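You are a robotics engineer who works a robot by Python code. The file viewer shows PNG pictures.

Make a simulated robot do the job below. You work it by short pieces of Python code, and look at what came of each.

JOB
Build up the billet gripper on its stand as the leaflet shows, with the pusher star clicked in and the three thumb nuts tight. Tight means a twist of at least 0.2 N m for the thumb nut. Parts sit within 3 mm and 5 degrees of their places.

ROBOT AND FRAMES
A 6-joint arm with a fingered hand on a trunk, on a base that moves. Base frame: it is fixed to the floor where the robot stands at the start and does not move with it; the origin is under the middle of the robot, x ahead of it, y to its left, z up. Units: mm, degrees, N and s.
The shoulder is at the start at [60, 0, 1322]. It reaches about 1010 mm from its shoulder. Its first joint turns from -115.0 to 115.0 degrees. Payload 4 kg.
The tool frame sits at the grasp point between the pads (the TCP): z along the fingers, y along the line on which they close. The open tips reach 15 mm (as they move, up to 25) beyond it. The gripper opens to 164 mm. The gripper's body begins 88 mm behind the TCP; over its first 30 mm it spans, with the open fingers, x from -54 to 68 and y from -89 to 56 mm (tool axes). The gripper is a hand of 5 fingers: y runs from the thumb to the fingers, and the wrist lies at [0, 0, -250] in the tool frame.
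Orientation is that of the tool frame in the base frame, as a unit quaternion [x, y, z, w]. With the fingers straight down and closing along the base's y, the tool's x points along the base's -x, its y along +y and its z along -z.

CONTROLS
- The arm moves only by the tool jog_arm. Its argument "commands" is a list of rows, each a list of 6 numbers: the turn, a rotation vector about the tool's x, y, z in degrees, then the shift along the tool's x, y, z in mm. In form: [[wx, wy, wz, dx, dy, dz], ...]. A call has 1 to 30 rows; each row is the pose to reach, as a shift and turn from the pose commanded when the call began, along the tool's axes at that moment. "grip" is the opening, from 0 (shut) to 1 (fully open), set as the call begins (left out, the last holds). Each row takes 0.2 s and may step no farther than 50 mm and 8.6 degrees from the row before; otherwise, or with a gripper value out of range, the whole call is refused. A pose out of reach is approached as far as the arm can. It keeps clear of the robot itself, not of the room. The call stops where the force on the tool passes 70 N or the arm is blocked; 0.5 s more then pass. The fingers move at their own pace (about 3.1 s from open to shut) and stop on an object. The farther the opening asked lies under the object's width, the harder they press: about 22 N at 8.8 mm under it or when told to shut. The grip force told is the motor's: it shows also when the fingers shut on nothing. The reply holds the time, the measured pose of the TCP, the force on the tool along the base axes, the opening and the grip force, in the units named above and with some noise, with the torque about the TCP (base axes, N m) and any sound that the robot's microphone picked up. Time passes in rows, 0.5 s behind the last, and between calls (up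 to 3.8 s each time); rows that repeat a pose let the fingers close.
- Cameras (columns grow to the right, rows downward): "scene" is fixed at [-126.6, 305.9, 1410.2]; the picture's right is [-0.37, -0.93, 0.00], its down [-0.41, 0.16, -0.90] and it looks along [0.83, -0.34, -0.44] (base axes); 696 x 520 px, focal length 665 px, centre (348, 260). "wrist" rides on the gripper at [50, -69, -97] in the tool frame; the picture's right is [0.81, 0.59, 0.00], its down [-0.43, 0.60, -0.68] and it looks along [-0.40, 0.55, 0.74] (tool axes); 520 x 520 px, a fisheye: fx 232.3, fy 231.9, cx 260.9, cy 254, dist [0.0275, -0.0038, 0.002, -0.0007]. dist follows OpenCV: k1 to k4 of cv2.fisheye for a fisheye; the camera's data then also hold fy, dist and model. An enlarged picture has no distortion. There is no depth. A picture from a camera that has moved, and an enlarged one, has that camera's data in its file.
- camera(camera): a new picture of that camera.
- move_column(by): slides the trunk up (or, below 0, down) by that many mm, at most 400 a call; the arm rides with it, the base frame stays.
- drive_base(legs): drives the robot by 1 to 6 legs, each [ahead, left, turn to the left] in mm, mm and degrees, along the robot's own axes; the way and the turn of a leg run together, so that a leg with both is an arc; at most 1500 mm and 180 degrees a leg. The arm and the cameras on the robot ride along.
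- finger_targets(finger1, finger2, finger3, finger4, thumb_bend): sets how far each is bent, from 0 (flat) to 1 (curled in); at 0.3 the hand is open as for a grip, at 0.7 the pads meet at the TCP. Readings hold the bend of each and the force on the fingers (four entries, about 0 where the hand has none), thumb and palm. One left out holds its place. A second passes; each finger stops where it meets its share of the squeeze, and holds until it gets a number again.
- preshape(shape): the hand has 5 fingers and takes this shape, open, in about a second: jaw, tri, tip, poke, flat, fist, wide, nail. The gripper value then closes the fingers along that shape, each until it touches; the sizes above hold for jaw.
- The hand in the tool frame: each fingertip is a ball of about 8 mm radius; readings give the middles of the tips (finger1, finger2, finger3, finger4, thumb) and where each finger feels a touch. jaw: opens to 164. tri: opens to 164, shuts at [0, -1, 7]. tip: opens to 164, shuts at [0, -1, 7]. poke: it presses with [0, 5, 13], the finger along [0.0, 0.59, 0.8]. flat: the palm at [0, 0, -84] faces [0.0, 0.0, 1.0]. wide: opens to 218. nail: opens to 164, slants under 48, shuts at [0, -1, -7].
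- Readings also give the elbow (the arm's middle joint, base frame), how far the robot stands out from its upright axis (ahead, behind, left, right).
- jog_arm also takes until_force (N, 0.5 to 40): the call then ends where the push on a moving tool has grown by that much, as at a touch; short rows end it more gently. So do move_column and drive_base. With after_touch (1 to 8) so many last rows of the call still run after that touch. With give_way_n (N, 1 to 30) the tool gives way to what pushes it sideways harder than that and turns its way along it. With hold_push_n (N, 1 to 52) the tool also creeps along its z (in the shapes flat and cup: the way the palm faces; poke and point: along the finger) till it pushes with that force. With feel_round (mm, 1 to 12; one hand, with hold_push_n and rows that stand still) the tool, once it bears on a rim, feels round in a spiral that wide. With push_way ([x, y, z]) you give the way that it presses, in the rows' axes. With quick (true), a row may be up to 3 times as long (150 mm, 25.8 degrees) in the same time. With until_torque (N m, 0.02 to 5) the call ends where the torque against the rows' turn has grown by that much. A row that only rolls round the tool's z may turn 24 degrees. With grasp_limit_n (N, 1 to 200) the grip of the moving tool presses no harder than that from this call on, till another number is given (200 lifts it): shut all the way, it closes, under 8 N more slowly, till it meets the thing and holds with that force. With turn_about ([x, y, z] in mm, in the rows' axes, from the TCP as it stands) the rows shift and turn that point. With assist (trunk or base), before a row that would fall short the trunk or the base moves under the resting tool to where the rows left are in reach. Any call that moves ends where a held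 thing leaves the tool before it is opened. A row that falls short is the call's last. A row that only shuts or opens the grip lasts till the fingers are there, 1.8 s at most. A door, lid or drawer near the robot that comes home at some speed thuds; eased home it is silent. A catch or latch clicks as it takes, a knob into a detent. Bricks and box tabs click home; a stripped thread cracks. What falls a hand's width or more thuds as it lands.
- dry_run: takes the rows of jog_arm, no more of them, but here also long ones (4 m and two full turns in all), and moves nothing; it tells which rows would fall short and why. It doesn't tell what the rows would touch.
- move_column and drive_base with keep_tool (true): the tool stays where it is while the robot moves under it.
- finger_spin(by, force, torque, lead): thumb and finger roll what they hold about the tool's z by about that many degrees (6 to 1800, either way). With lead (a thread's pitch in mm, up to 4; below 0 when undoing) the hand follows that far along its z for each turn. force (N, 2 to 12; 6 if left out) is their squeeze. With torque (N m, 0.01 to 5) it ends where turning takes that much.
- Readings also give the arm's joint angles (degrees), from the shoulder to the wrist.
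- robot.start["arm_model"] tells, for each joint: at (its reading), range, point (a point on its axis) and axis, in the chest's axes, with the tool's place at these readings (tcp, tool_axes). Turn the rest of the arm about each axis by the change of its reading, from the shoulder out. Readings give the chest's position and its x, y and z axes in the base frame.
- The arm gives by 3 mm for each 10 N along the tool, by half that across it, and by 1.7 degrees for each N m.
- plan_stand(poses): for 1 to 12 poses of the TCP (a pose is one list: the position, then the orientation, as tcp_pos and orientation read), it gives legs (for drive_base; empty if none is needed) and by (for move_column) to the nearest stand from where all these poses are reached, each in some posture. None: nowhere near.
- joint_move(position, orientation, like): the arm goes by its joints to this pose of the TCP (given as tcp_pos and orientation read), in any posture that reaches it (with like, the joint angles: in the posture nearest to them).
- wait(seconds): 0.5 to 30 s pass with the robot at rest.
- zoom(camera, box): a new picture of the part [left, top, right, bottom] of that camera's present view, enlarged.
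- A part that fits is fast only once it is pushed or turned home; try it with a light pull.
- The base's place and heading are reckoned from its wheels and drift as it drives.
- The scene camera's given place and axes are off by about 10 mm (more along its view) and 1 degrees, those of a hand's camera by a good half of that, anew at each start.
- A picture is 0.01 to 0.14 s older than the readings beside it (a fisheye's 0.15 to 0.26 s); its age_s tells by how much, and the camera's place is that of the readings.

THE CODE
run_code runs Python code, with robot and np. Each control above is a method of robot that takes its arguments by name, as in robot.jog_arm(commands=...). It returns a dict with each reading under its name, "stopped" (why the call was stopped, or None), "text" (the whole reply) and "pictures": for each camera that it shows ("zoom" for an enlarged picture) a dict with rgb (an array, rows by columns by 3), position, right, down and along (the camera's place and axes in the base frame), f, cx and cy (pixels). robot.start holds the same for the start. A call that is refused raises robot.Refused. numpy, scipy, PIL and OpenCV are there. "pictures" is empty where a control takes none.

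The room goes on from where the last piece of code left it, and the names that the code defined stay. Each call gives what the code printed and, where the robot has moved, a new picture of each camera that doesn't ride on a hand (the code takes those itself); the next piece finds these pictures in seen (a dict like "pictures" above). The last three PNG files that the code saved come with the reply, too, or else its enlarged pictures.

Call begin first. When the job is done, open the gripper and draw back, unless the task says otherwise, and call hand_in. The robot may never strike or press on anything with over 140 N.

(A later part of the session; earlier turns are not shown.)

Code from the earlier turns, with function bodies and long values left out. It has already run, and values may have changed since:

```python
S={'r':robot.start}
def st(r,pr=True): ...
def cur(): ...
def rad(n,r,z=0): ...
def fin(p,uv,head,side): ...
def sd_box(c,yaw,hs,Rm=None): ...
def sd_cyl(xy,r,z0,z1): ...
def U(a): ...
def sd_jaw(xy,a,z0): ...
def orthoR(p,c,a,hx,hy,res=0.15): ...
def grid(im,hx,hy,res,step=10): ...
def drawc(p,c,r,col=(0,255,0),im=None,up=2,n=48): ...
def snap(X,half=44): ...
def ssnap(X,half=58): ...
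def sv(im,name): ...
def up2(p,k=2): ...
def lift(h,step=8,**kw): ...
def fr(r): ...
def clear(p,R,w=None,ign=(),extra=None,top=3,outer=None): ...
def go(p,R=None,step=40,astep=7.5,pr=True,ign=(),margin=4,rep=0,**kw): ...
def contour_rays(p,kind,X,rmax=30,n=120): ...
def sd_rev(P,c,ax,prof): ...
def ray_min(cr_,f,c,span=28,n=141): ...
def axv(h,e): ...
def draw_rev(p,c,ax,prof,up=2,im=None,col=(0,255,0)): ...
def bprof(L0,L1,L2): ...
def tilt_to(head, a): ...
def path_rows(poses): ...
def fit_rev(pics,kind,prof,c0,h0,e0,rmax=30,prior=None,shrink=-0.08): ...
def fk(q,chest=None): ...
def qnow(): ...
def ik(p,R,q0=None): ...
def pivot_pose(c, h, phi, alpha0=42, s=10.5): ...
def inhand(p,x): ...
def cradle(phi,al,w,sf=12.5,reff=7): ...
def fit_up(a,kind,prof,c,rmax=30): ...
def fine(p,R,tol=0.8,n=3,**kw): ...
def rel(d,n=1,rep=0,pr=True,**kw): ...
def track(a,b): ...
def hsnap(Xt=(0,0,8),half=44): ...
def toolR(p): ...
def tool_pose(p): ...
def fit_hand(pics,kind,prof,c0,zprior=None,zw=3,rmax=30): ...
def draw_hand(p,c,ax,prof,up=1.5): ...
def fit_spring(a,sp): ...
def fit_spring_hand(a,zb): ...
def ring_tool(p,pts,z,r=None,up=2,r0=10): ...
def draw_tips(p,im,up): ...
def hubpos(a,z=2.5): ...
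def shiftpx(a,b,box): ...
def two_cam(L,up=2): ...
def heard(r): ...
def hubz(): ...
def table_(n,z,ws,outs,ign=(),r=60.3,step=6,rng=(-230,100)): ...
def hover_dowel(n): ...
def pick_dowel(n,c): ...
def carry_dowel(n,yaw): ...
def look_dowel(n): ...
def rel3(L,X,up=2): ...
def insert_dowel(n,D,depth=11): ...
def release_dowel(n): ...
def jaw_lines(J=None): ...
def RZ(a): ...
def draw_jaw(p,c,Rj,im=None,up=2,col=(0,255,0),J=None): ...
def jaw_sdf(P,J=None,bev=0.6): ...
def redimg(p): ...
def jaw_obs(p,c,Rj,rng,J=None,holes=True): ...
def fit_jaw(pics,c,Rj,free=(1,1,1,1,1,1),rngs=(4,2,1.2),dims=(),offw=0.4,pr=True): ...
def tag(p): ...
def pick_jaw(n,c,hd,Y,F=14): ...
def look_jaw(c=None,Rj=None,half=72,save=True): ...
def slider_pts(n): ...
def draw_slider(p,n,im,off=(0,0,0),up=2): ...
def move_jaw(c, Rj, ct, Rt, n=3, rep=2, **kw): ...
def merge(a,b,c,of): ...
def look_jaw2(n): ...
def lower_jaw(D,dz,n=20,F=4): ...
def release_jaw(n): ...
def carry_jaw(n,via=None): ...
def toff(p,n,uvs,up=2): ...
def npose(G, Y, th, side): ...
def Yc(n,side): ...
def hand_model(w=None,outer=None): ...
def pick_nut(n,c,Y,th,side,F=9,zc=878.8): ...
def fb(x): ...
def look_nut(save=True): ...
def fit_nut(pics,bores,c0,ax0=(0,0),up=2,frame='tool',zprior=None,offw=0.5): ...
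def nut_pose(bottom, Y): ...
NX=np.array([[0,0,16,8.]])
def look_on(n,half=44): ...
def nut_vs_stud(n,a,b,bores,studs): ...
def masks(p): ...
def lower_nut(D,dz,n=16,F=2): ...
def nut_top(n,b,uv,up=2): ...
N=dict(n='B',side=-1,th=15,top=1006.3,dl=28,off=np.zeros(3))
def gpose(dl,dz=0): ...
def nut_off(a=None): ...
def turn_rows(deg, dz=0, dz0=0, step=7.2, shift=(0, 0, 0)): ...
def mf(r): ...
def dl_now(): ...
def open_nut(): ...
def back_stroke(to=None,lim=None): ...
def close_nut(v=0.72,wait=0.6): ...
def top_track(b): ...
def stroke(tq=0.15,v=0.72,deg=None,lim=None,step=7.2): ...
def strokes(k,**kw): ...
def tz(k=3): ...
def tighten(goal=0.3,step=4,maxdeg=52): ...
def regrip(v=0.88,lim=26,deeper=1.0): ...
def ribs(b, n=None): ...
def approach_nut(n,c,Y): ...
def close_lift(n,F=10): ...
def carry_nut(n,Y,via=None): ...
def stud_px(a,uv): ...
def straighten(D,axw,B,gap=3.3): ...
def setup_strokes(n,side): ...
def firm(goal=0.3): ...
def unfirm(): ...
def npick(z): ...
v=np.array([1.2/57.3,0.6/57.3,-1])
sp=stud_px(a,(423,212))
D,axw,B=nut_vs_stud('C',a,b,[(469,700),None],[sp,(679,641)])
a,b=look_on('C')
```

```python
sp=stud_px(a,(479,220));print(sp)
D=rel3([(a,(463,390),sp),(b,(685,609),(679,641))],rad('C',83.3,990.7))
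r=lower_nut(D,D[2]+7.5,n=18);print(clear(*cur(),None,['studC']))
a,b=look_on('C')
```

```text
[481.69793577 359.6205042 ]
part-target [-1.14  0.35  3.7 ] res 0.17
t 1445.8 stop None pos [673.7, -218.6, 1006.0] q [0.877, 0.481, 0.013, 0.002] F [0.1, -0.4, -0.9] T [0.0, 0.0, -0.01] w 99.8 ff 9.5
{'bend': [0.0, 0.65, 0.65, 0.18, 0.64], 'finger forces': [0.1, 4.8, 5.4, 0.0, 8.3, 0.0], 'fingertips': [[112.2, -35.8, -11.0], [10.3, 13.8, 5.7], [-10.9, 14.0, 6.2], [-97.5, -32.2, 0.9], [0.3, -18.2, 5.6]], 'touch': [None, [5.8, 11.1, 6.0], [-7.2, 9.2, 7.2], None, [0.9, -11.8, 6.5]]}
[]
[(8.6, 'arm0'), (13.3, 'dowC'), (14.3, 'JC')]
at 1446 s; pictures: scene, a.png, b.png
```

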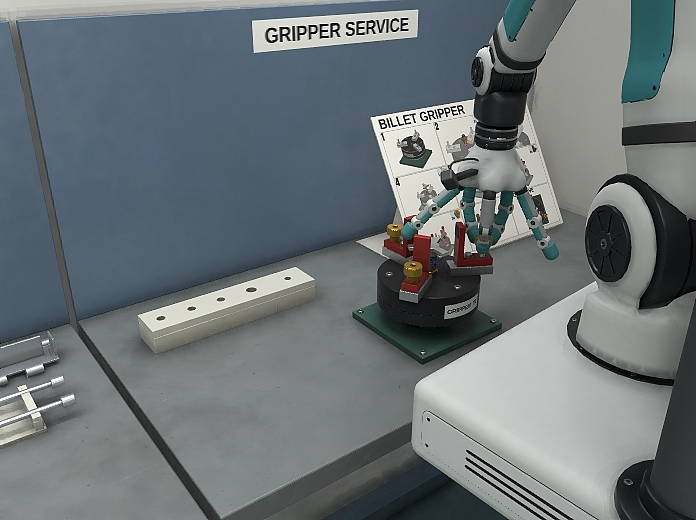

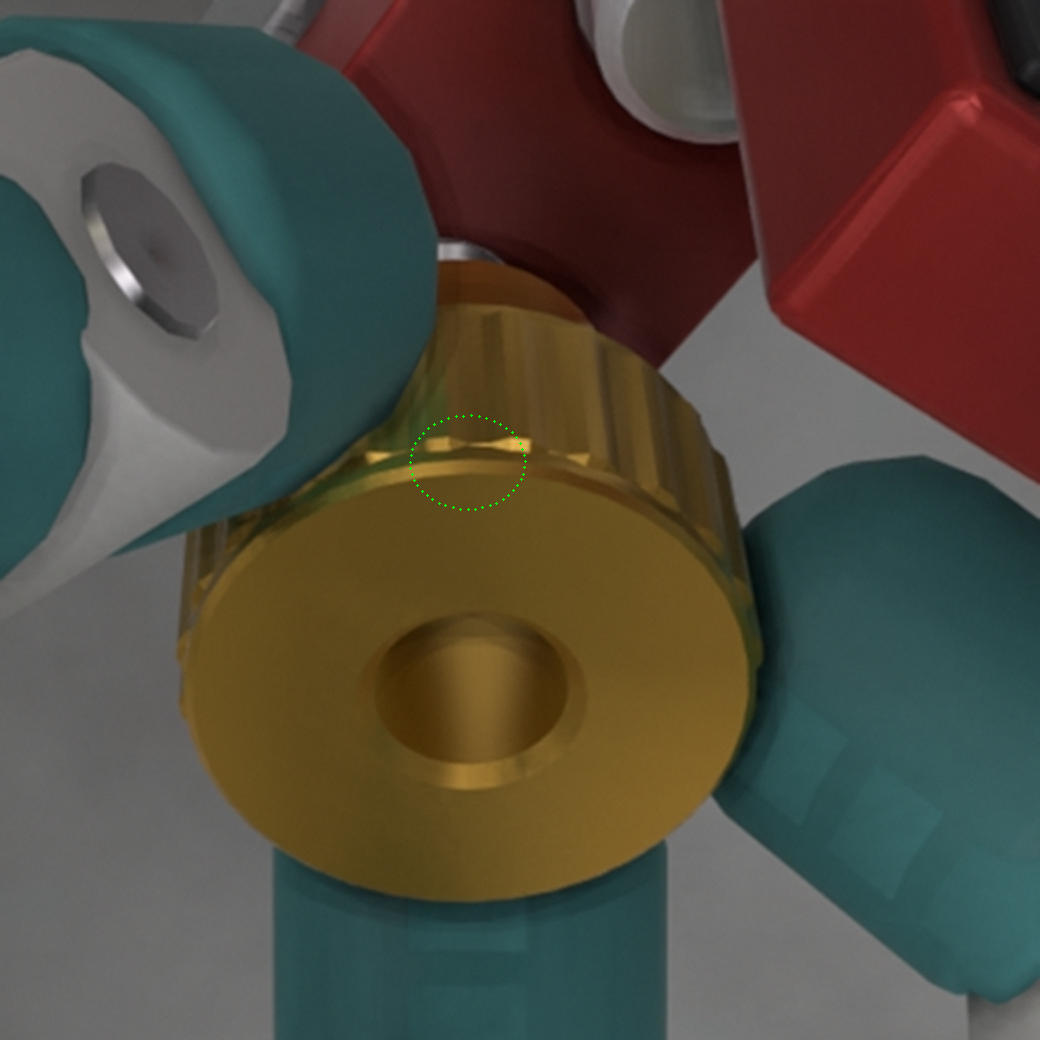

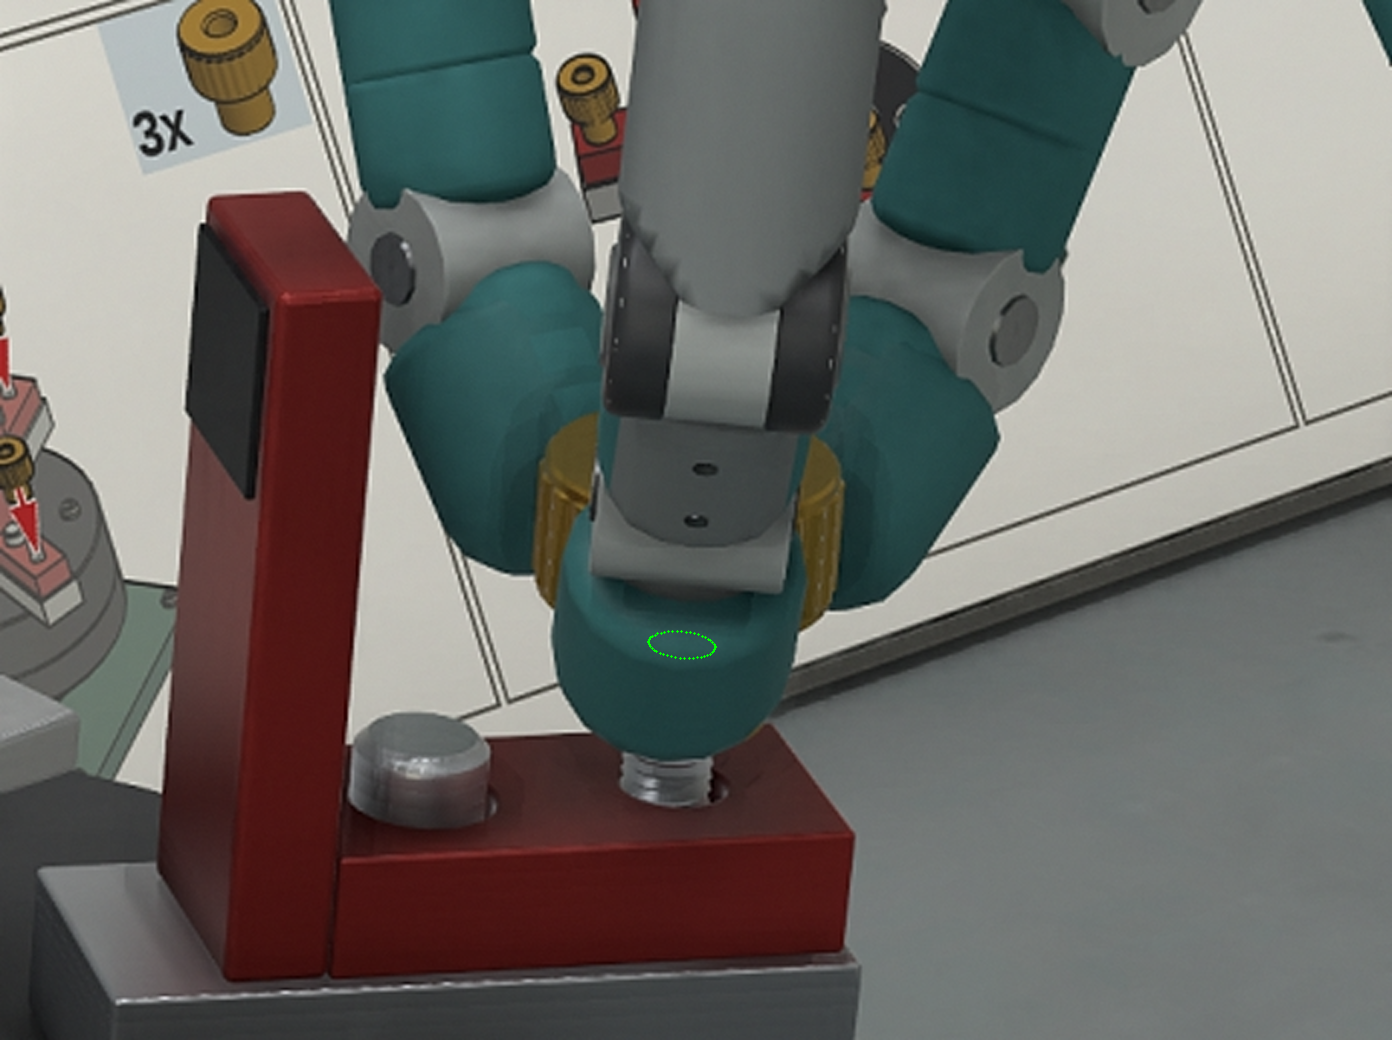

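```python
a,b=setup_strokes('C',1)
```

```text
[]
{'bend': [0.3, 0.6, 0.6, 0.18, 0.61], 'finger forces': [0.0, 0.1, 0.1, 0.1, 0.0, 0.1], 'fingertips': [[86.6, -28.2, 7.5], [16.5, 23.1, 5.9], [-17.0, 23.1, 5.7], [-97.5, -32.2, 0.9], [-0.4, -25.5, 6.1]], 'touch': None}
[(5.0, 'JA'), (4.5, 'JA'), (11.2, 'JA'), (13.7, 'JC'), (13.3, 'JC'), (13.3, 'JC'), (9.8, 'JB'), (3.9, 'JB'), (6.0, 'JB')]
[(5.0, 'JA'), (4.5, 'JA'), (10.0, 'JC'), (9.3, 'JC'), (8.8, 'JC'), (8.8, 'JC'), (9.1, 'JC'), (3.9, 'JB'), (6.0, 'JB')]
t 1455.3 stop None pos [670.0, -220.7, 1006.9] q [0.869, 0.477, 0.113, -0.067] F [0.0, -0.3, -0.2] T [0.03, 0.02, 0.0] w 70.5 ff 0.1
[39.7, 7.4, 0.0, 130.3, 22.5, 41.6, -3.7]
(array([ 1.19839362,  0.21584202, -0.0478375 ]), (4.4, 'JA'))
[37.0, 3.4, 0.0, 135.1, 20.2, 32.6, 27.5]
at 1457 s; pictures: scene, a.png, b.png
```

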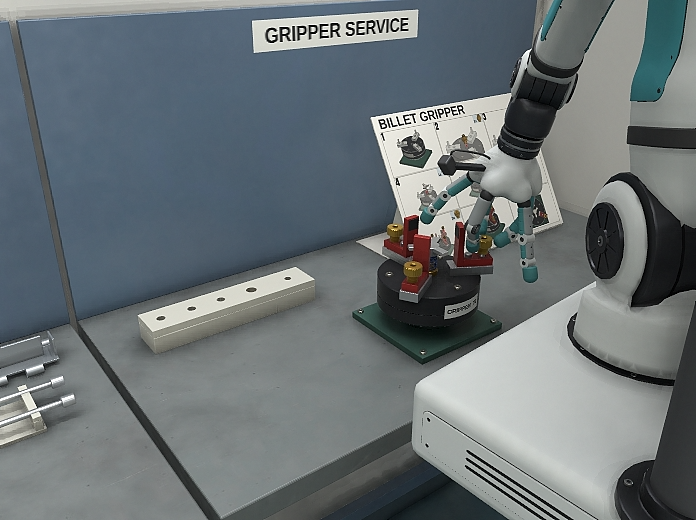

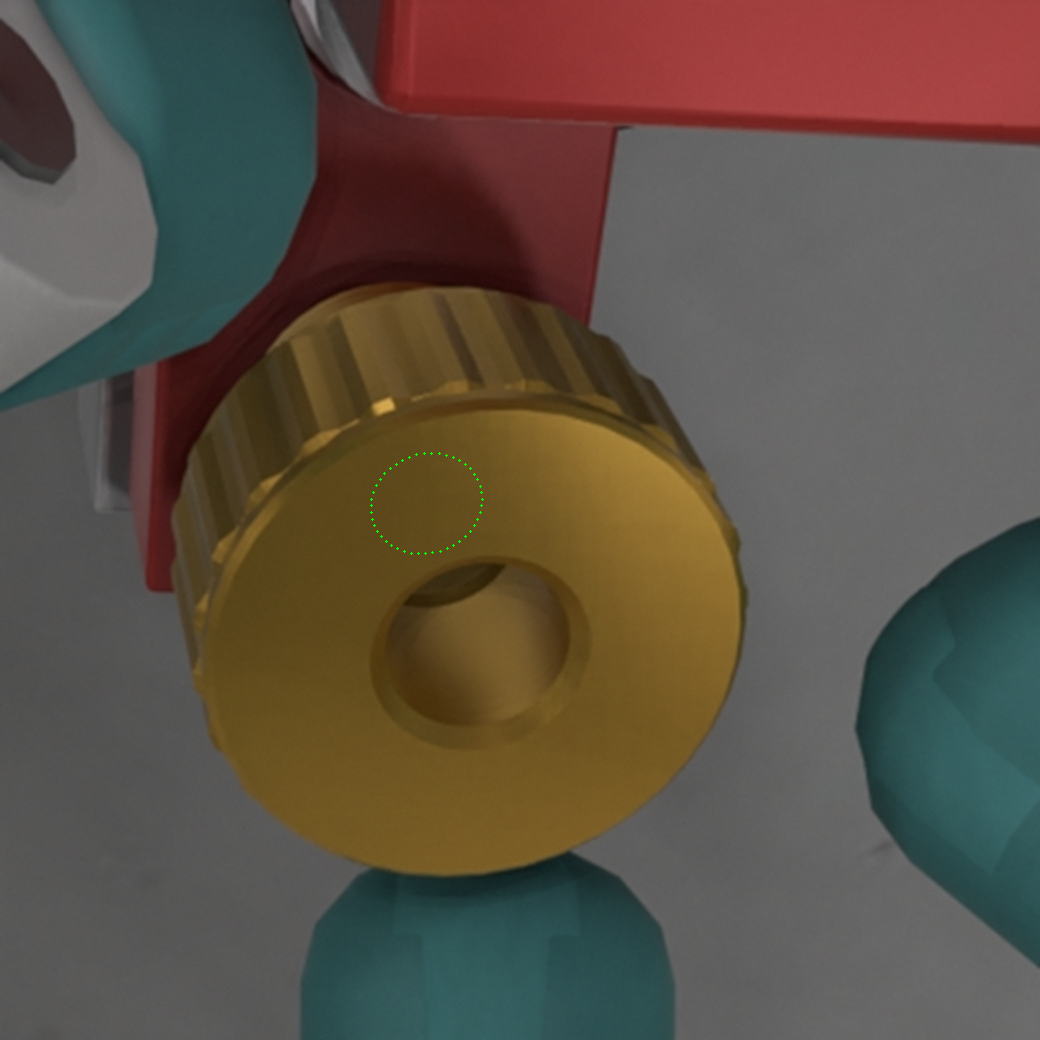

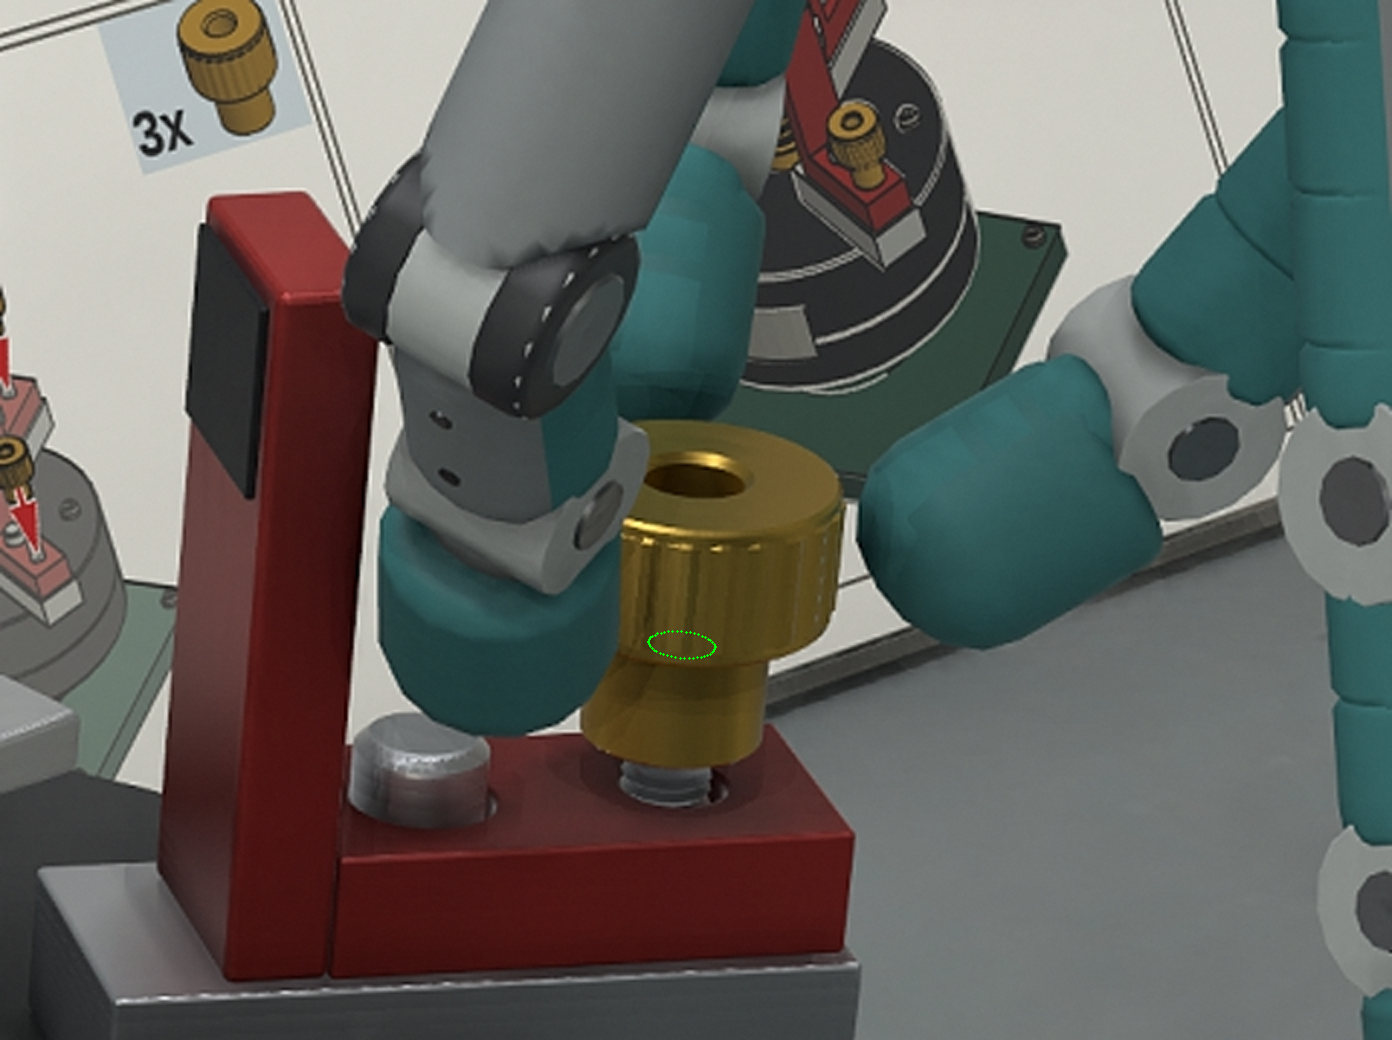

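```python
N.update(ref=b,box=(356,222,412,276),uv=(695,474));N['top']=top_track(b)[0];print(N['top'])
r=strokes(6)
```

```text
1007.2026348811146
t1463.3 e[-2.3 -1.5 -0.8] cl(3.2, 'JB') f0[1.5, 1.8, 5.4] F0[-2.0, -0.7, 5.1] turn56 F[-4.3, 5.1, 0.0] Tz0.06 ff[2.3, 1.9, 9.7] sp(0.3, 0.18) top1007.31 q0.42  []
real 8 02:34
at 1463 s; pictures: scene, b.png
```

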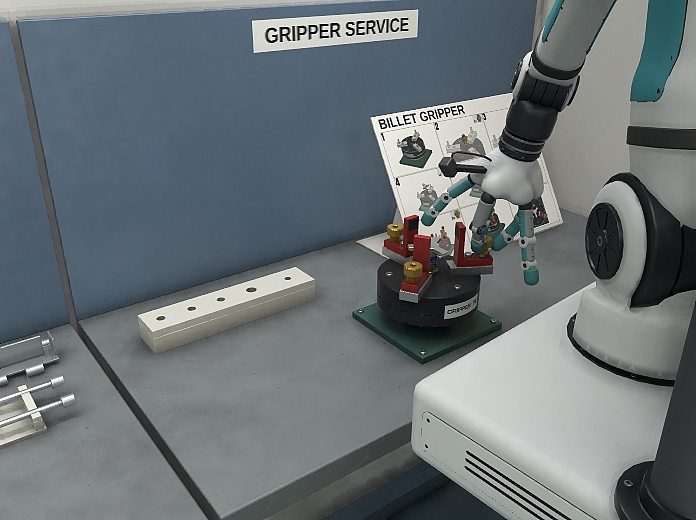

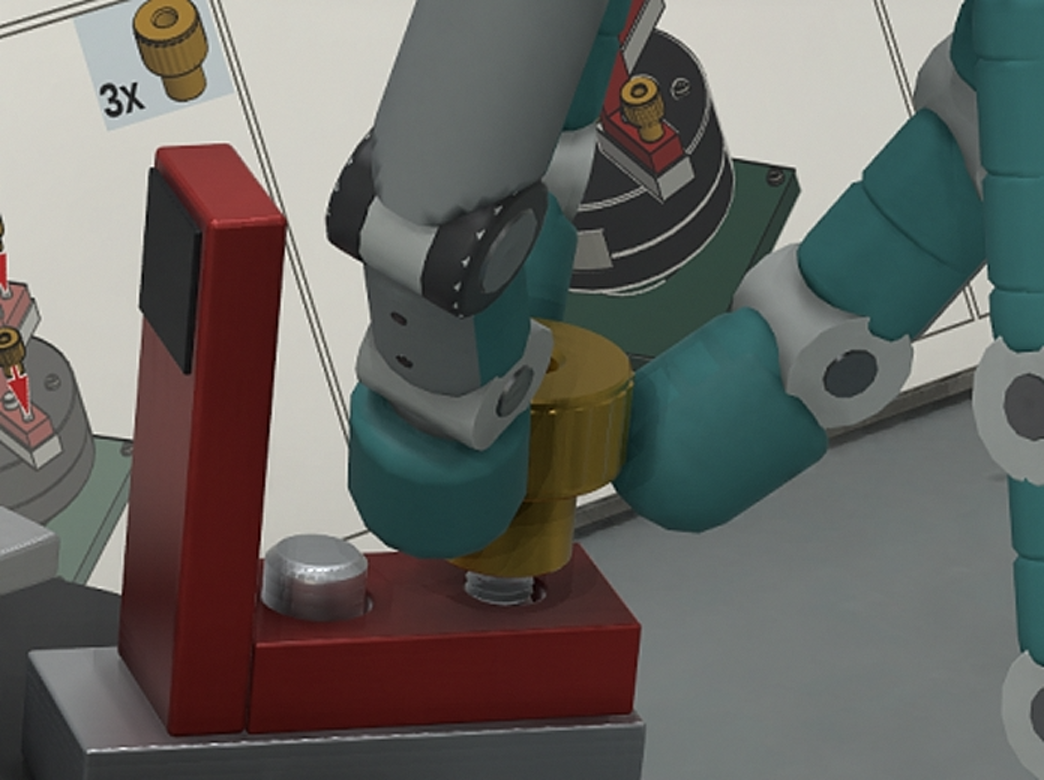

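```python
N['box']=(334,222,384,253)
def stroke(tq=0.15,v=0.72,step=7.2):
    if max(S['r']['finger forces'])>0.6: open_nut()
    e,cl=back_stroke();r0=close_nut(v);f0=[r0['finger forces'][k] for k in(1,2,4)]
    assert min(f0)>0.3,f0
    rows=turn_rows(2*N['dl'],dz=0.2,step=step);d0=dl_now()
    r=st(robot.jog_arm(commands=rows+rows[-1:],until_torque=tq),False);d1=dl_now()
    open_nut()
    b=ssnap(rad(N['n'],83.3,1002.7),half=40);z,q=top_track(b);N['last']=b
    if q>0.8: N['top']=z
    print(f"t{r['clock']} e{e.round(1)} cl{cl} f0{f0} turn{d0-d1:.0f} F{r['force']} Tz{r['ft_torque'][2]} ff{[r['finger forces'][k] for k in(0,1,2,3,4)]} top{z:.2f} q{q:.2f}",'STOP' if r['stopped'] else '',heard(r))
    return r
r=strokes(6)
```

```text
t1470.4 e[-1.2  0.7  0.8] cl(3.8, 'JB') f0[1.6, 2.2, 5.8] turn56 F[-3.3, 6.0, 1.1] Tz0.05 ff[0.0, 2.6, 2.1, 0.0, 10.7] top1006.89 q0.81  []
t1477.4 e[ 1.2  1.5 -1.1] cl(1.8, 'JB') f0[1.5, 2.1, 4.8] turn56 F[-2.3, 5.7, 1.5] Tz0.01 ff[0.0, 3.6, 2.1, 0.0, 9.9] top1006.78 q0.98  []
t1484.6 e[-0.6 -1.9  0.4] cl(3.0, 'JB') f0[1.2, 2.2, 5.3] turn56 F[-0.9, 2.5, 2.2] Tz0.03 ff[0.1, 1.8, 1.4, 0.0, 4.5] top1006.59 q0.87  []
t1492.0 e[ 1.6  1.2 -0. ] cl(3.0, 'JB') f0[1.0, 1.7, 5.0] turn56 F[-2.7, 3.1, 1.9] Tz0.01 ff[0.0, 2.9, 2.7, 0.0, 8.8] top1006.44 q0.99  []
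t1499.1 e[-0.4 -0.9  0.2] cl(3.4, 'JB') f0[1.5, 1.9, 5.7] turn56 F[-2.4, 2.0, 1.4] Tz0.04 ff[0.0, 2.0, 1.4, 0.1, 5.8] top1006.27 q0.98  []
t1506.1 e[-0.2 -0.7 -0.1] cl(4.6, 'JB') f0[1.5, 2.1, 5.8] turn56 F[-2.7, 2.7, 1.9] Tz0.03 ff[0.1, 1.6, 1.5, 0.1, 6.4] top1006.09 q0.89  []
real 46 02:35
at 1507 s; pictures: scene, b.png
```

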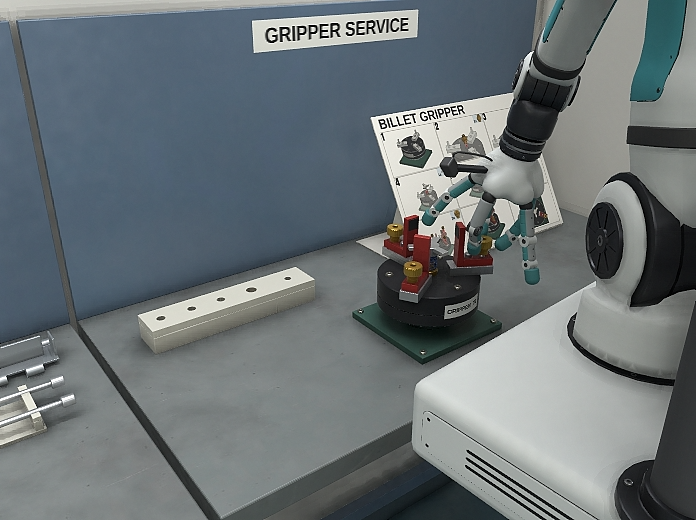

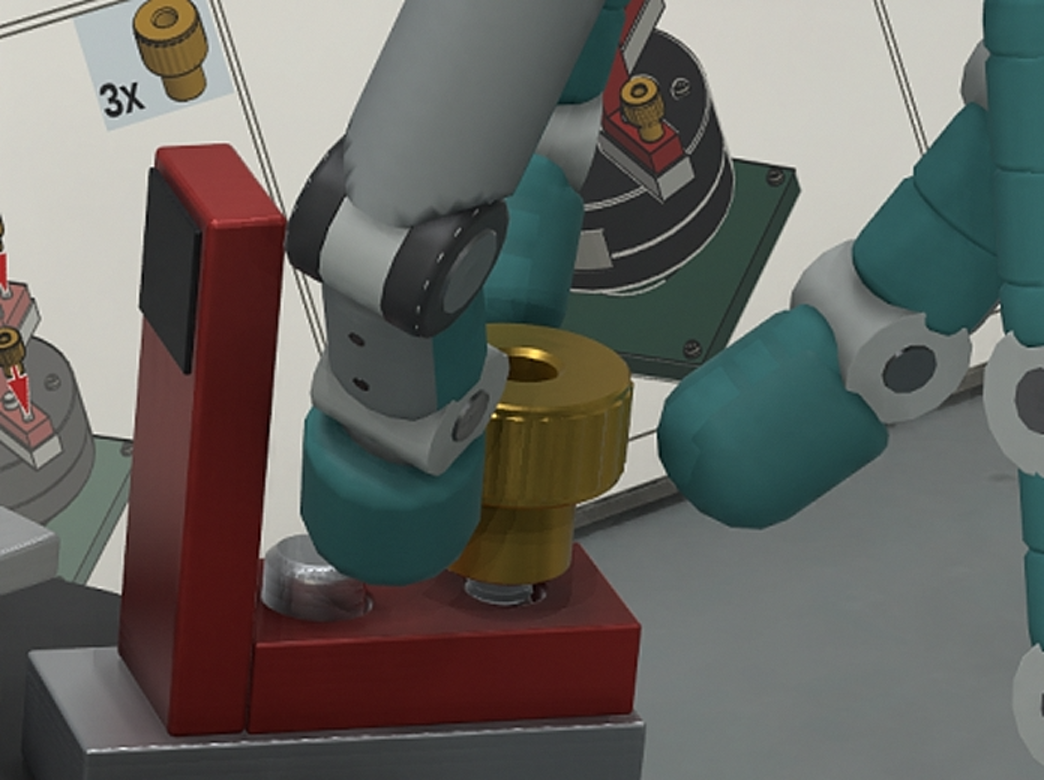

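```python
N['box']=(346,222,386,253)
r=st(robot.finger_targets(finger1=0.32),False);r=st(robot.wait(seconds=1),False);fr(r)
r=strokes(32)
```

```text
{'bend': [0.32, 0.6, 0.6, 0.18, 0.61], 'finger forces': [0.0, 0.0, 0.1, 0.1, 0.0, 0.0], 'fingertips': [[82.8, -25.7, 7.3], [16.4, 22.9, 7.1], [-16.2, 22.7, 7.2], [-97.5, -32.2, 0.9], [-0.5, -26.1, 6.9]], 'touch': None}
t1515.5 e[-1.   0.9 -0.4] cl(6.0, 'JB') f0[1.2, 2.1, 5.3] turn56 F[-1.4, 6.2, 1.1] Tz0.02 ff[0.0, 3.0, 2.1, 0.1, 10.0] top1005.98 q0.98  []
t1522.5 e[-0.2 -0.4  0.7] cl(7.5, 'JB') f0[1.4, 2.0, 4.7] turn56 F[-1.6, 1.6, 0.8] Tz0.03 ff[0.1, 1.6, 1.1, 0.0, 4.0] top1005.82 q0.99  []
t1529.5 e[-0.3 -0.5  0. ] cl(6.9, 'JC') f0[1.6, 1.7, 4.9] turn56 F[-3.0, 7.1, 1.2] Tz0.05 ff[0.1, 2.6, 1.0, 0.1, 10.3] top1005.66 q0.96  []
t1536.6 e[ 2.1  2.1 -0.3] cl(5.8, 'JB') f0[1.2, 1.7, 5.2] turn56 F[-3.2, 5.4, 1.9] Tz-0.01 ff[0.1, 3.0, 2.6, 0.0, 9.9] top1005.51 q0.99  []
t1544.0 e[-0.6 -0.5  0.5] cl(6.8, 'JB') f0[1.3, 1.6, 5.0] turn56 F[-2.3, 3.6, 0.8] Tz0.02 ff[0.0, 2.4, 2.1, 0.1, 8.4] top1005.33 q0.98  []
t1551.2 e[ 0.3  0.8 -0.1] cl(6.8, 'JB') f0[1.3, 2.0, 5.2] turn56 F[-0.2, 1.3, 1.1] Tz0.03 ff[0.1, 2.1, 1.8, 0.1, 3.7] top1005.21 q0.98  []
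t1558.7 e[-0.5 -2.4 -1. ] cl(6.7, 'JB') f0[1.5, 2.1, 5.2] turn56 F[-1.6, 3.6, 1.1] Tz0.0 ff[0.0, 2.0, 1.5, 0.0, 7.2] top1005.03 q0.98  []
t1566.5 e[0.2 2.3 0.4] cl(6.0, 'JB') f0[1.1, 2.5, 5.1] turn56 F[-1.0, 4.2, 0.1] Tz-0.02 ff[0.0, 3.3, 2.4, 0.0, 9.4] top1004.88 q0.99  []
t1573.9 e[ 0.6 -2.8  1.2] cl(8.0, 'JA') f0[1.1, 1.9, 4.9] turn56 F[-2.4, 4.9, -0.6] Tz0.05 ff[0.0, 2.4, 2.5, 0.1, 9.7] top1004.71 q0.99  []
t1581.0 e[ 1.3  1.3 -0.5] cl(7.2, 'JC') f0[1.1, 1.7, 4.6] turn56 F[0.4, -1.0, 1.4] Tz-0.05 ff[0.1, 1.8, 3.0, 0.0, 2.8] top1004.54 q0.98  []
t1588.3 e[-0.9 -0.6 -0.2] cl(7.1, 'JB') f0[1.4, 1.8, 4.9] turn56 F[-0.8, -0.5, 1.6] Tz0.0 ff[0.0, 1.2, 2.9, 0.0, 2.9] top1004.38 q0.98  []
t1595.6 e[-1.1 -0.2  0.1] cl(7.4, 'JB') f0[1.4, 1.7, 5.2] turn56 F[-2.7, 4.1, 0.4] Tz0.01 ff[0.0, 1.8, 2.1, 0.0, 9.0] top1004.24 q0.97  []
t1602.8 e[-0.6 -0.7 -0.2] cl(7.4, 'JC') f0[1.6, 1.9, 4.9] turn56 F[-3.6, 4.2, 0.2] Tz0.04 ff[0.0, 2.3, 1.9, 0.0, 9.7] top1004.11 q0.99  []
t1609.9 e[-0.3  1.5  0.9] cl(5.4, 'JC') f0[1.2, 2.2, 4.2] turn56 F[-0.6, 3.3, 1.8] Tz0.0 ff[0.0, 2.0, 0.8, 0.1, 4.2] top1003.94 q0.98  []
t1616.9 e[ 1.  -0.3  0.9] cl(6.9, 'JB') f0[1.2, 1.5, 4.9] turn56 F[-2.3, 6.3, 0.4] Tz-0.03 ff[0.1, 2.5, 1.6, 0.0, 9.8] top1003.80 q0.98  []
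t1623.8 e[-0.4  0.4  0.1] cl(7.2, 'JB') f0[1.4, 2.2, 5.6] turn56 F[-1.4, 6.1, 2.5] Tz0.05 ff[0.1, 3.2, 2.3, 0.0, 10.1] top1003.63 q0.97  []
t1631.0 e[ 2.  -1.1  0.4] cl(6.7, 'JB') f0[1.2, 1.5, 5.5] turn56 F[-3.8, 0.4, 2.5] Tz0.0 ff[0.0, 1.6, 2.4, 0.0, 5.3] top1003.49 q0.97  []
t1638.1 e[-1.8  0.3 -1.3] cl(6.7, 'JB') f0[1.4, 1.6, 4.9] turn56 F[-1.2, 2.6, 2.2] Tz0.04 ff[0.0, 1.6, 1.3, 0.0, 4.1] top1003.32 q0.99  []
t1645.2 e[-1.5  2.4 -0.2] cl(5.7, 'JB') f0[1.4, 2.0, 4.7] turn56 F[-1.4, 5.7, 2.4] Tz0.04 ff[0.0, 3.5, 1.7, 0.1, 9.7] top1003.18 q0.98  []
t1652.5 e[ 2.7 -2.3  0.2] cl(7.0, 'JB') f0[1.2, 1.9, 5.4] turn56 F[-2.6, -0.1, 0.5] Tz0.06 ff[0.0, 2.1, 2.1, 0.1, 4.2] top1003.00 q0.98  []
t1659.6 e[-0.9 -0.8  0.1] cl(7.2, 'JC') f0[1.6, 2.1, 5.3] turn56 F[-1.6, 1.1, 1.0] Tz-0.03 ff[0.0, 2.4, 1.5, 0.1, 5.0] top1002.83 q0.97  []
t1666.9 e[-0.6  1.1  0.4] cl(6.5, 'JB') f0[1.5, 1.8, 4.4] turn56 F[-0.4, 1.8, 0.5] Tz0.02 ff[0.0, 2.2, 0.9, 0.1, 3.9] top1002.71 q0.97  []
t1674.0 e[3.  1.1 0.5] cl(6.0, 'JB') f0[0.9, 1.7, 5.3] turn56 F[-1.5, 3.4, 3.5] Tz-0.01 ff[0.0, 2.7, 4.4, 0.0, 10.1] top1002.52 q0.97  []
t1681.1 e[-2.3 -1.3  0.3] cl(7.0, 'JB') f0[1.2, 1.7, 4.8] turn56 F[-0.3, 0.9, 0.6] Tz0.02 ff[0.0, 1.6, 2.0, 0.0, 3.8] top1002.36 q0.98  []
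t1688.5 e[ 0.4 -2.6  0.1] cl(7.1, 'arm1') f0[1.5, 1.5, 5.6] turn56 F[-3.8, 3.7, 1.7] Tz-0.01 ff[0.0, 1.3, 2.4, 0.0, 8.9] top1002.23 q0.97  []
t1695.5 e[ 0.4  2.7 -0.3] cl(6.8, 'JB') f0[1.4, 1.9, 5.6] turn56 F[-3.0, 0.7, -0.7] Tz0.07 ff[0.1, 1.9, 1.6, 0.0, 4.5] top1002.20 q0.99  []
real 212 02:39
at 1697 s; pictures: scene, b.png
```

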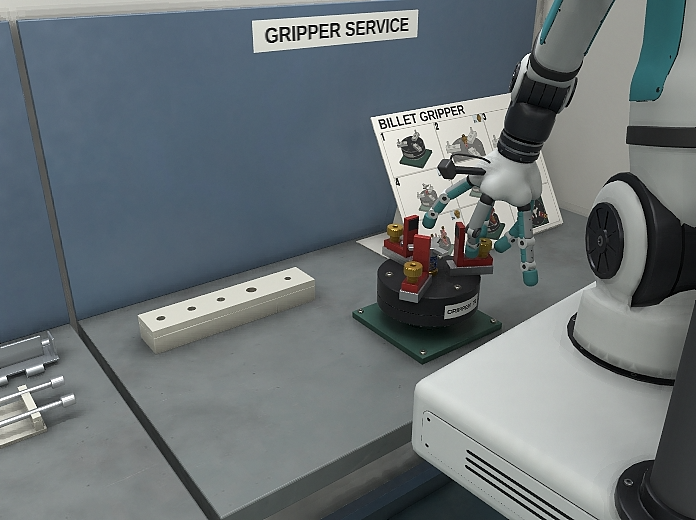

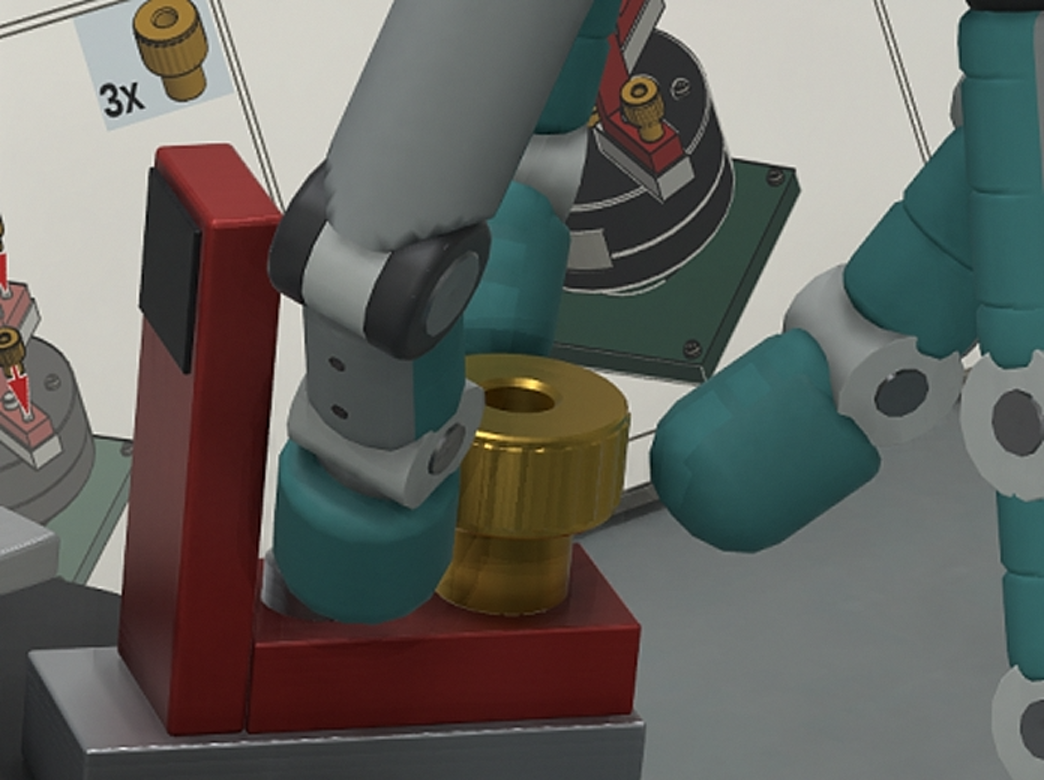

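```python
firm()
```

```text
[-0.2  1.1 -0.1] (7.1, 'arm1')
(5.1, 'JB')
t 1701.6 stop None pos [671.5, -217.4, 1000.0] q [0.839, 0.527, 0.112, -0.069] F [1.2, 1.6, 0.0] T [-0.03, -0.02, -0.05] w 18.8 ff 21.5
t 1703.6 stop None pos [671.6, -217.3, 1000.1] q [0.839, 0.527, 0.112, -0.069] F [0.7, 2.3, -1.2] T [-0.02, 0.04, -0.01] w 18.8 ff 22.1
{'bend': [0.2, 0.66, 0.64, 0.27, 0.66], 'finger forces': [0.0, 10.7, 15.1, 0.1, 19.7, 0.1], 'fingertips': [[94.8, -31.2, 2.7], [9.7, 13.0, 5.6], [-11.8, 15.8, 6.0], [-88.2, -29.0, 5.2], [0.7, -14.6, 6.1]], 'touch': [None, [5.2, 10.8, 4.9], [-10.8, 12.3, 6.9], None, [-2.4, -10.8, 6.8]]}
[(5.7, 'JC'), (5.6, 'JC'), (5.6, 'JC'), (5.1, 'JA'), (-2.9, 'JA'), (-6.0, 'JA')]
Traceback (most recent call last):
  File "code176", line 1, in <module>
    firm()
    ~~~~^^
  File "code162", line 10, in firm
    cl=[clear(*npose(g,Yc(N['n'],N['side'])+d,15,N['side']),None,['stud'+N['n']],top=1)[0] for d in (7,0,-7,-14,-21,-27)];print(cl);assert min(cl)[0]>0.5
                                                                                                                                           ^^^^^^^^^^^^^^
AssertionError
at 1704 s; pictures: scene, 1996_zoom.png, 1997_zoom.png
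```

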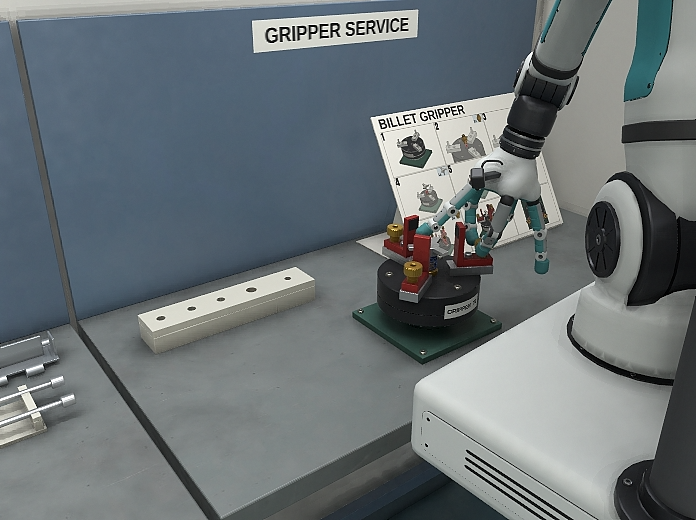

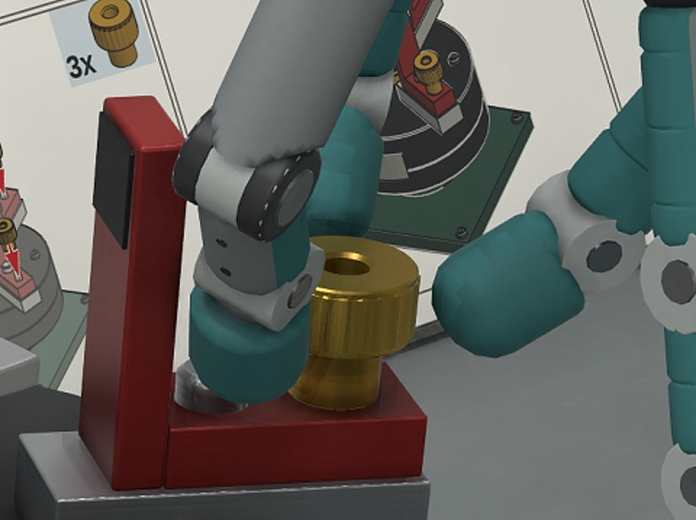

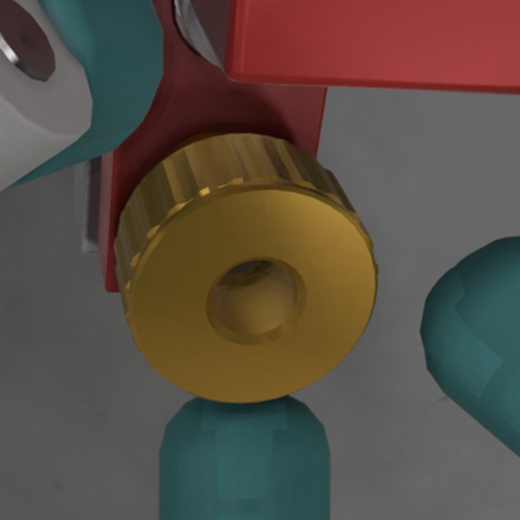

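```python
N['dl']=13;tighten(0.3,step=3,maxdeg=21);N['dl']=28
print('held',tz(5),S['r']['force'],S['r']['finger forces'],clear(*cur(),None,['studC']))
```

```text
T0 0.005
3 dl 4.0 Tz 0.037 F [0.2, 3.8, -0.9] ff [11.8, 13.9, 19.0] None []
6 dl 1.1 Tz 0.067 F [1.1, 1.7, -0.2] ff [11.8, 15.6, 18.0] None []
9 dl -1.9 Tz 0.103 F [2.5, 3.5, -0.1] ff [11.2, 15.5, 18.2] None []
12 dl -4.8 Tz 0.097 F [2.1, 2.8, 0.0] ff [11.4, 15.5, 18.7] None []
15 dl -7.9 Tz 0.11 F [4.2, 2.2, -0.3] ff [11.3, 16.5, 17.7] None []
18 dl -10.8 Tz 0.113 F [4.9, 2.8, -0.7] ff [11.5, 16.5, 18.2] None []
21 dl -13.8 Tz 0.13 F [4.1, 3.1, -0.8] ff [11.1, 16.0, 19.0] None []
(np.float64(1007.9458652057673), 0.2820923924446106)
{'bend': [0.19, 0.66, 0.64, 0.27, 0.66], 'finger forces': [0.0, 11.1, 15.9, 0.1, 18.9, 0.1], 'fingertips': [[96.0, -32.1, 3.4], [10.3, 14.0, 6.2], [-10.5, 16.1, 5.6], [-88.2, -29.0, 5.2], [0.7, -14.6, 6.1]], 'touch': [None, [6.1, 9.6, 5.7], [-9.8, 12.2, 6.7], None, [-1.7, -10.5, 6.0]]}
held 0.134 [5.1, 2.8, 0.0] [0.0, 10.9, 16.1, 0.1, 19.0, 0.1] [(3.7, 'JA'), (5.8, 'dowC'), (6.2, 'JC')]
at 1719 s; pictures: scene, a.png, b.png
```

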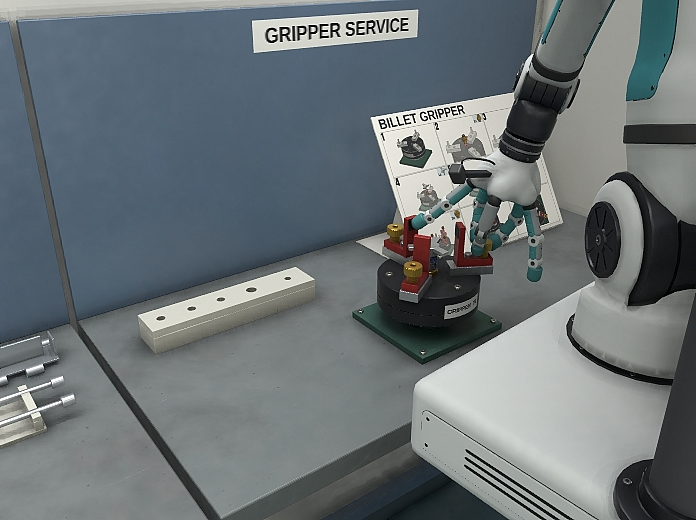

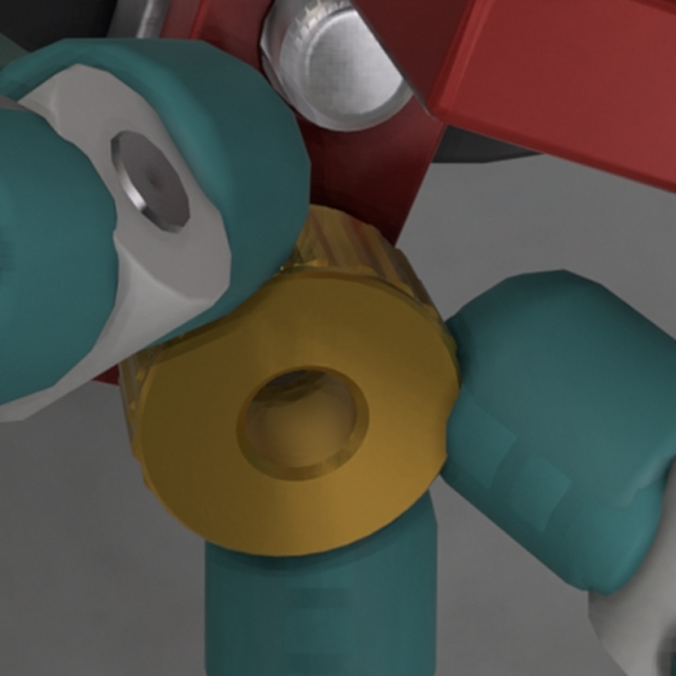

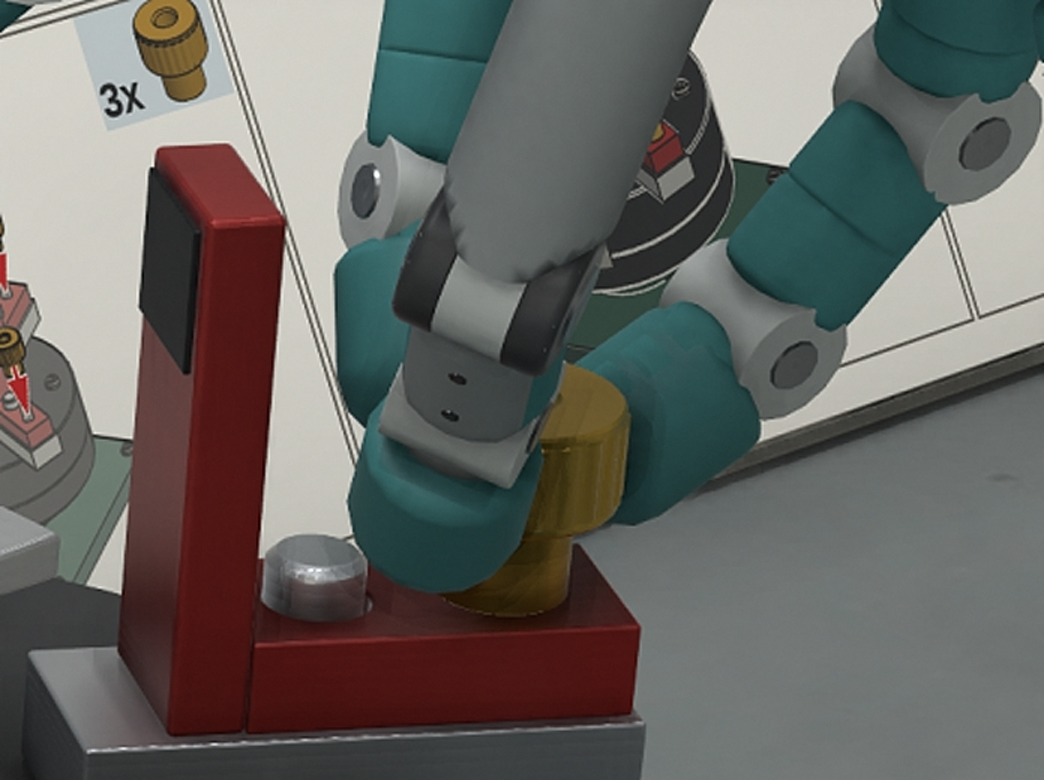

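```python
import inspect
print(N)
print(dl_now())
```

```text
{'n': 'C', 'side': 1, 'th': 15, 'top': np.float64(1002.1966073177992), 'dl': 28, 'off': array([0., 0., 0.]), 'ref': {'position': array([-126.6,  305.9, 1410.2]), 'right': array([-0.3726, -0.928 ,  0.    ]), 'down': array([-0.4051,  0.1627, -0.8997]), 'along': array([ 0.8349, -0.3352, -0.4366]), 'f': 5784.0, 'cx': -835.2, 'cy': 429.6, 'age_s': 0.044, 'rgb': array([[[213, 213, 202],
        [213, 212, 203],
        [213, 211, 202],
        ...,
        [105, 108, 108],
        [103, 106, 106],
        [103, 106, 106]],

       [[213, 211, 202],
        [213, 212, 203],
        [213, 212, 202],
        ...,
        [102, 106, 106],
        [102, 106, 105],
        [104, 107, 107]],

       [[214, 211, 203],
        [212, 210, 202],
        [214, 212, 203],
        ...,
        [102, 106, 105],
        [102, 107, 105],
        [102, 106, 104]],

       ...,

       [[ 40,  40,  40],
        [ 40,  41,  41],
        [ 38,  39,  38],
        ...,
        [ 43,  83,  83],
        [ 43,  84,  83],
        [ 44,  84,  83]],

       [[ 43,  42,  43],
        [ 41,  42,  41],
        [ 40,  41,  40],
        ...,
        [ 43,  83,  83],
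        [ 44,  83,  84],
        [ 46,  84,  84]],

       [[ 41,  42,  42],
        [ 41,  42,  41],
        [ 40,  41,  41],
        ...,
        [ 42,  81,  82],
        [ 42,  82,  84],
        [ 44,  82,  84]]], shape=(520, 696, 3), dtype=uint8), 'tcp': [672.2, -218.2, 1008.4], 'q': [0.959, 0.252, 0.126, -0.032]}, 'box': (346, 222, 386, 253), 'uv': (695, 474), 'last': {'position': array([-126.6,  305.9, 1410.2]), 'right': array([-0.3726, -0.928 ,  0.    ]), 'down': array([-0.4051,  0.1627, -0.8997]), 'along': array([ 0.8349, -0.3352, -0.4366]), 'f': 5784.0, 'cx': -835.2, 'cy': 429.6, 'age_s': 0.052, 'rgb': array([[[215, 212, 205],
        [214, 212, 204],
        [214, 213, 204],
        ...,
        [ 25,  27,  27],
        [ 26,  28,  28],
        [ 25,  28,  28]],

       [[214, 213, 205],
        [212, 212, 203],
        [213, 213, 204],
        ...,
        [ 25,  27,  27],
        [ 24,  25,  25],
        [ 26,  28,  28]],

       [[214, 214, 205],
        [213, 213, 204],
        [214, 213, 204],
        ...,
        [ 25,  26,  26],
        [ 24,  25,  25],
        [ 23,  25,  25]],

       ...,

       [[ 40,  41,  40],
        [ 38,  39,  39],
        [ 37,  37,  38],
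        ...,
        [130, 135, 132],
        [131, 136, 132],
        [129, 135, 131]],

       [[ 41,  41,  41],
        [ 40,  39,  40],
        [ 39,  39,  40],
        ...,
        [129, 134, 131],
        [131, 136, 132],
        [129, 134, 131]],

       [[ 43,  43,  42],
        [ 42,  42,  41],
        [ 41,  41,  41],
        ...,
        [130, 135, 131],
        [130, 135, 131],
        [129, 135, 132]]], shape=(520, 696, 3), dtype=uint8), 'tcp': [670.0, -219.6, 1002.1], 'q': [0.959, 0.252, 0.123, -0.033]}, 'b0': {'position': array([-126.6,  305.9, 1410.2]), 'right': array([-0.3726, -0.928 ,  0.    ]), 'down': array([-0.4051,  0.1627, -0.8997]), 'along': array([ 0.8349, -0.3352, -0.4366]), 'f': 5784.0, 'cx': -835.2, 'cy': 429.6, 'age_s': 0.031, 'rgb': array([[[217, 212, 206],
        [214, 211, 204],
        [213, 210, 203],
        ...,
        [ 26,  29,  27],
        [ 28,  31,  29],
        [ 25,  27,  27]],

       [[216, 212, 206],
        [213, 210, 203],
        [213, 211, 204],
        ...,
        [ 25,  27,  26],
        [ 25,  27,  26],
        [ 25,  26,  26]],

       [[214, 212, 205],
        [215, 213, 205],
        [214, 211, 204],
        ...,
        [ 23,  24,  24],
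        [ 25,  26,  26],
        [ 24,  25,  25]],

       ...,

       [[ 40,  41,  42],
        [ 38,  39,  40],
        [ 37,  38,  38],
        ...,
        [130, 136, 132],
        [129, 135, 131],
        [128, 134, 130]],

       [[ 40,  41,  42],
        [ 40,  41,  42],
        [ 40,  41,  41],
        ...,
        [130, 136, 132],
        [131, 136, 133],
        [129, 135, 131]],

       [[ 42,  43,  44],
        [ 42,  43,  43],
        [ 41,  43,  43],
        ...,
        [129, 134, 130],
        [130, 134, 131],
        [130, 134, 131]]], shape=(520, 696, 3), dtype=uint8), 'tcp': [670.0, -219.6, 1002.1], 'q': [0.959, 0.253, 0.123, -0.033]}}
-13.788905475438282
at 1719 s; pictures: none, as the robot has not moved
```

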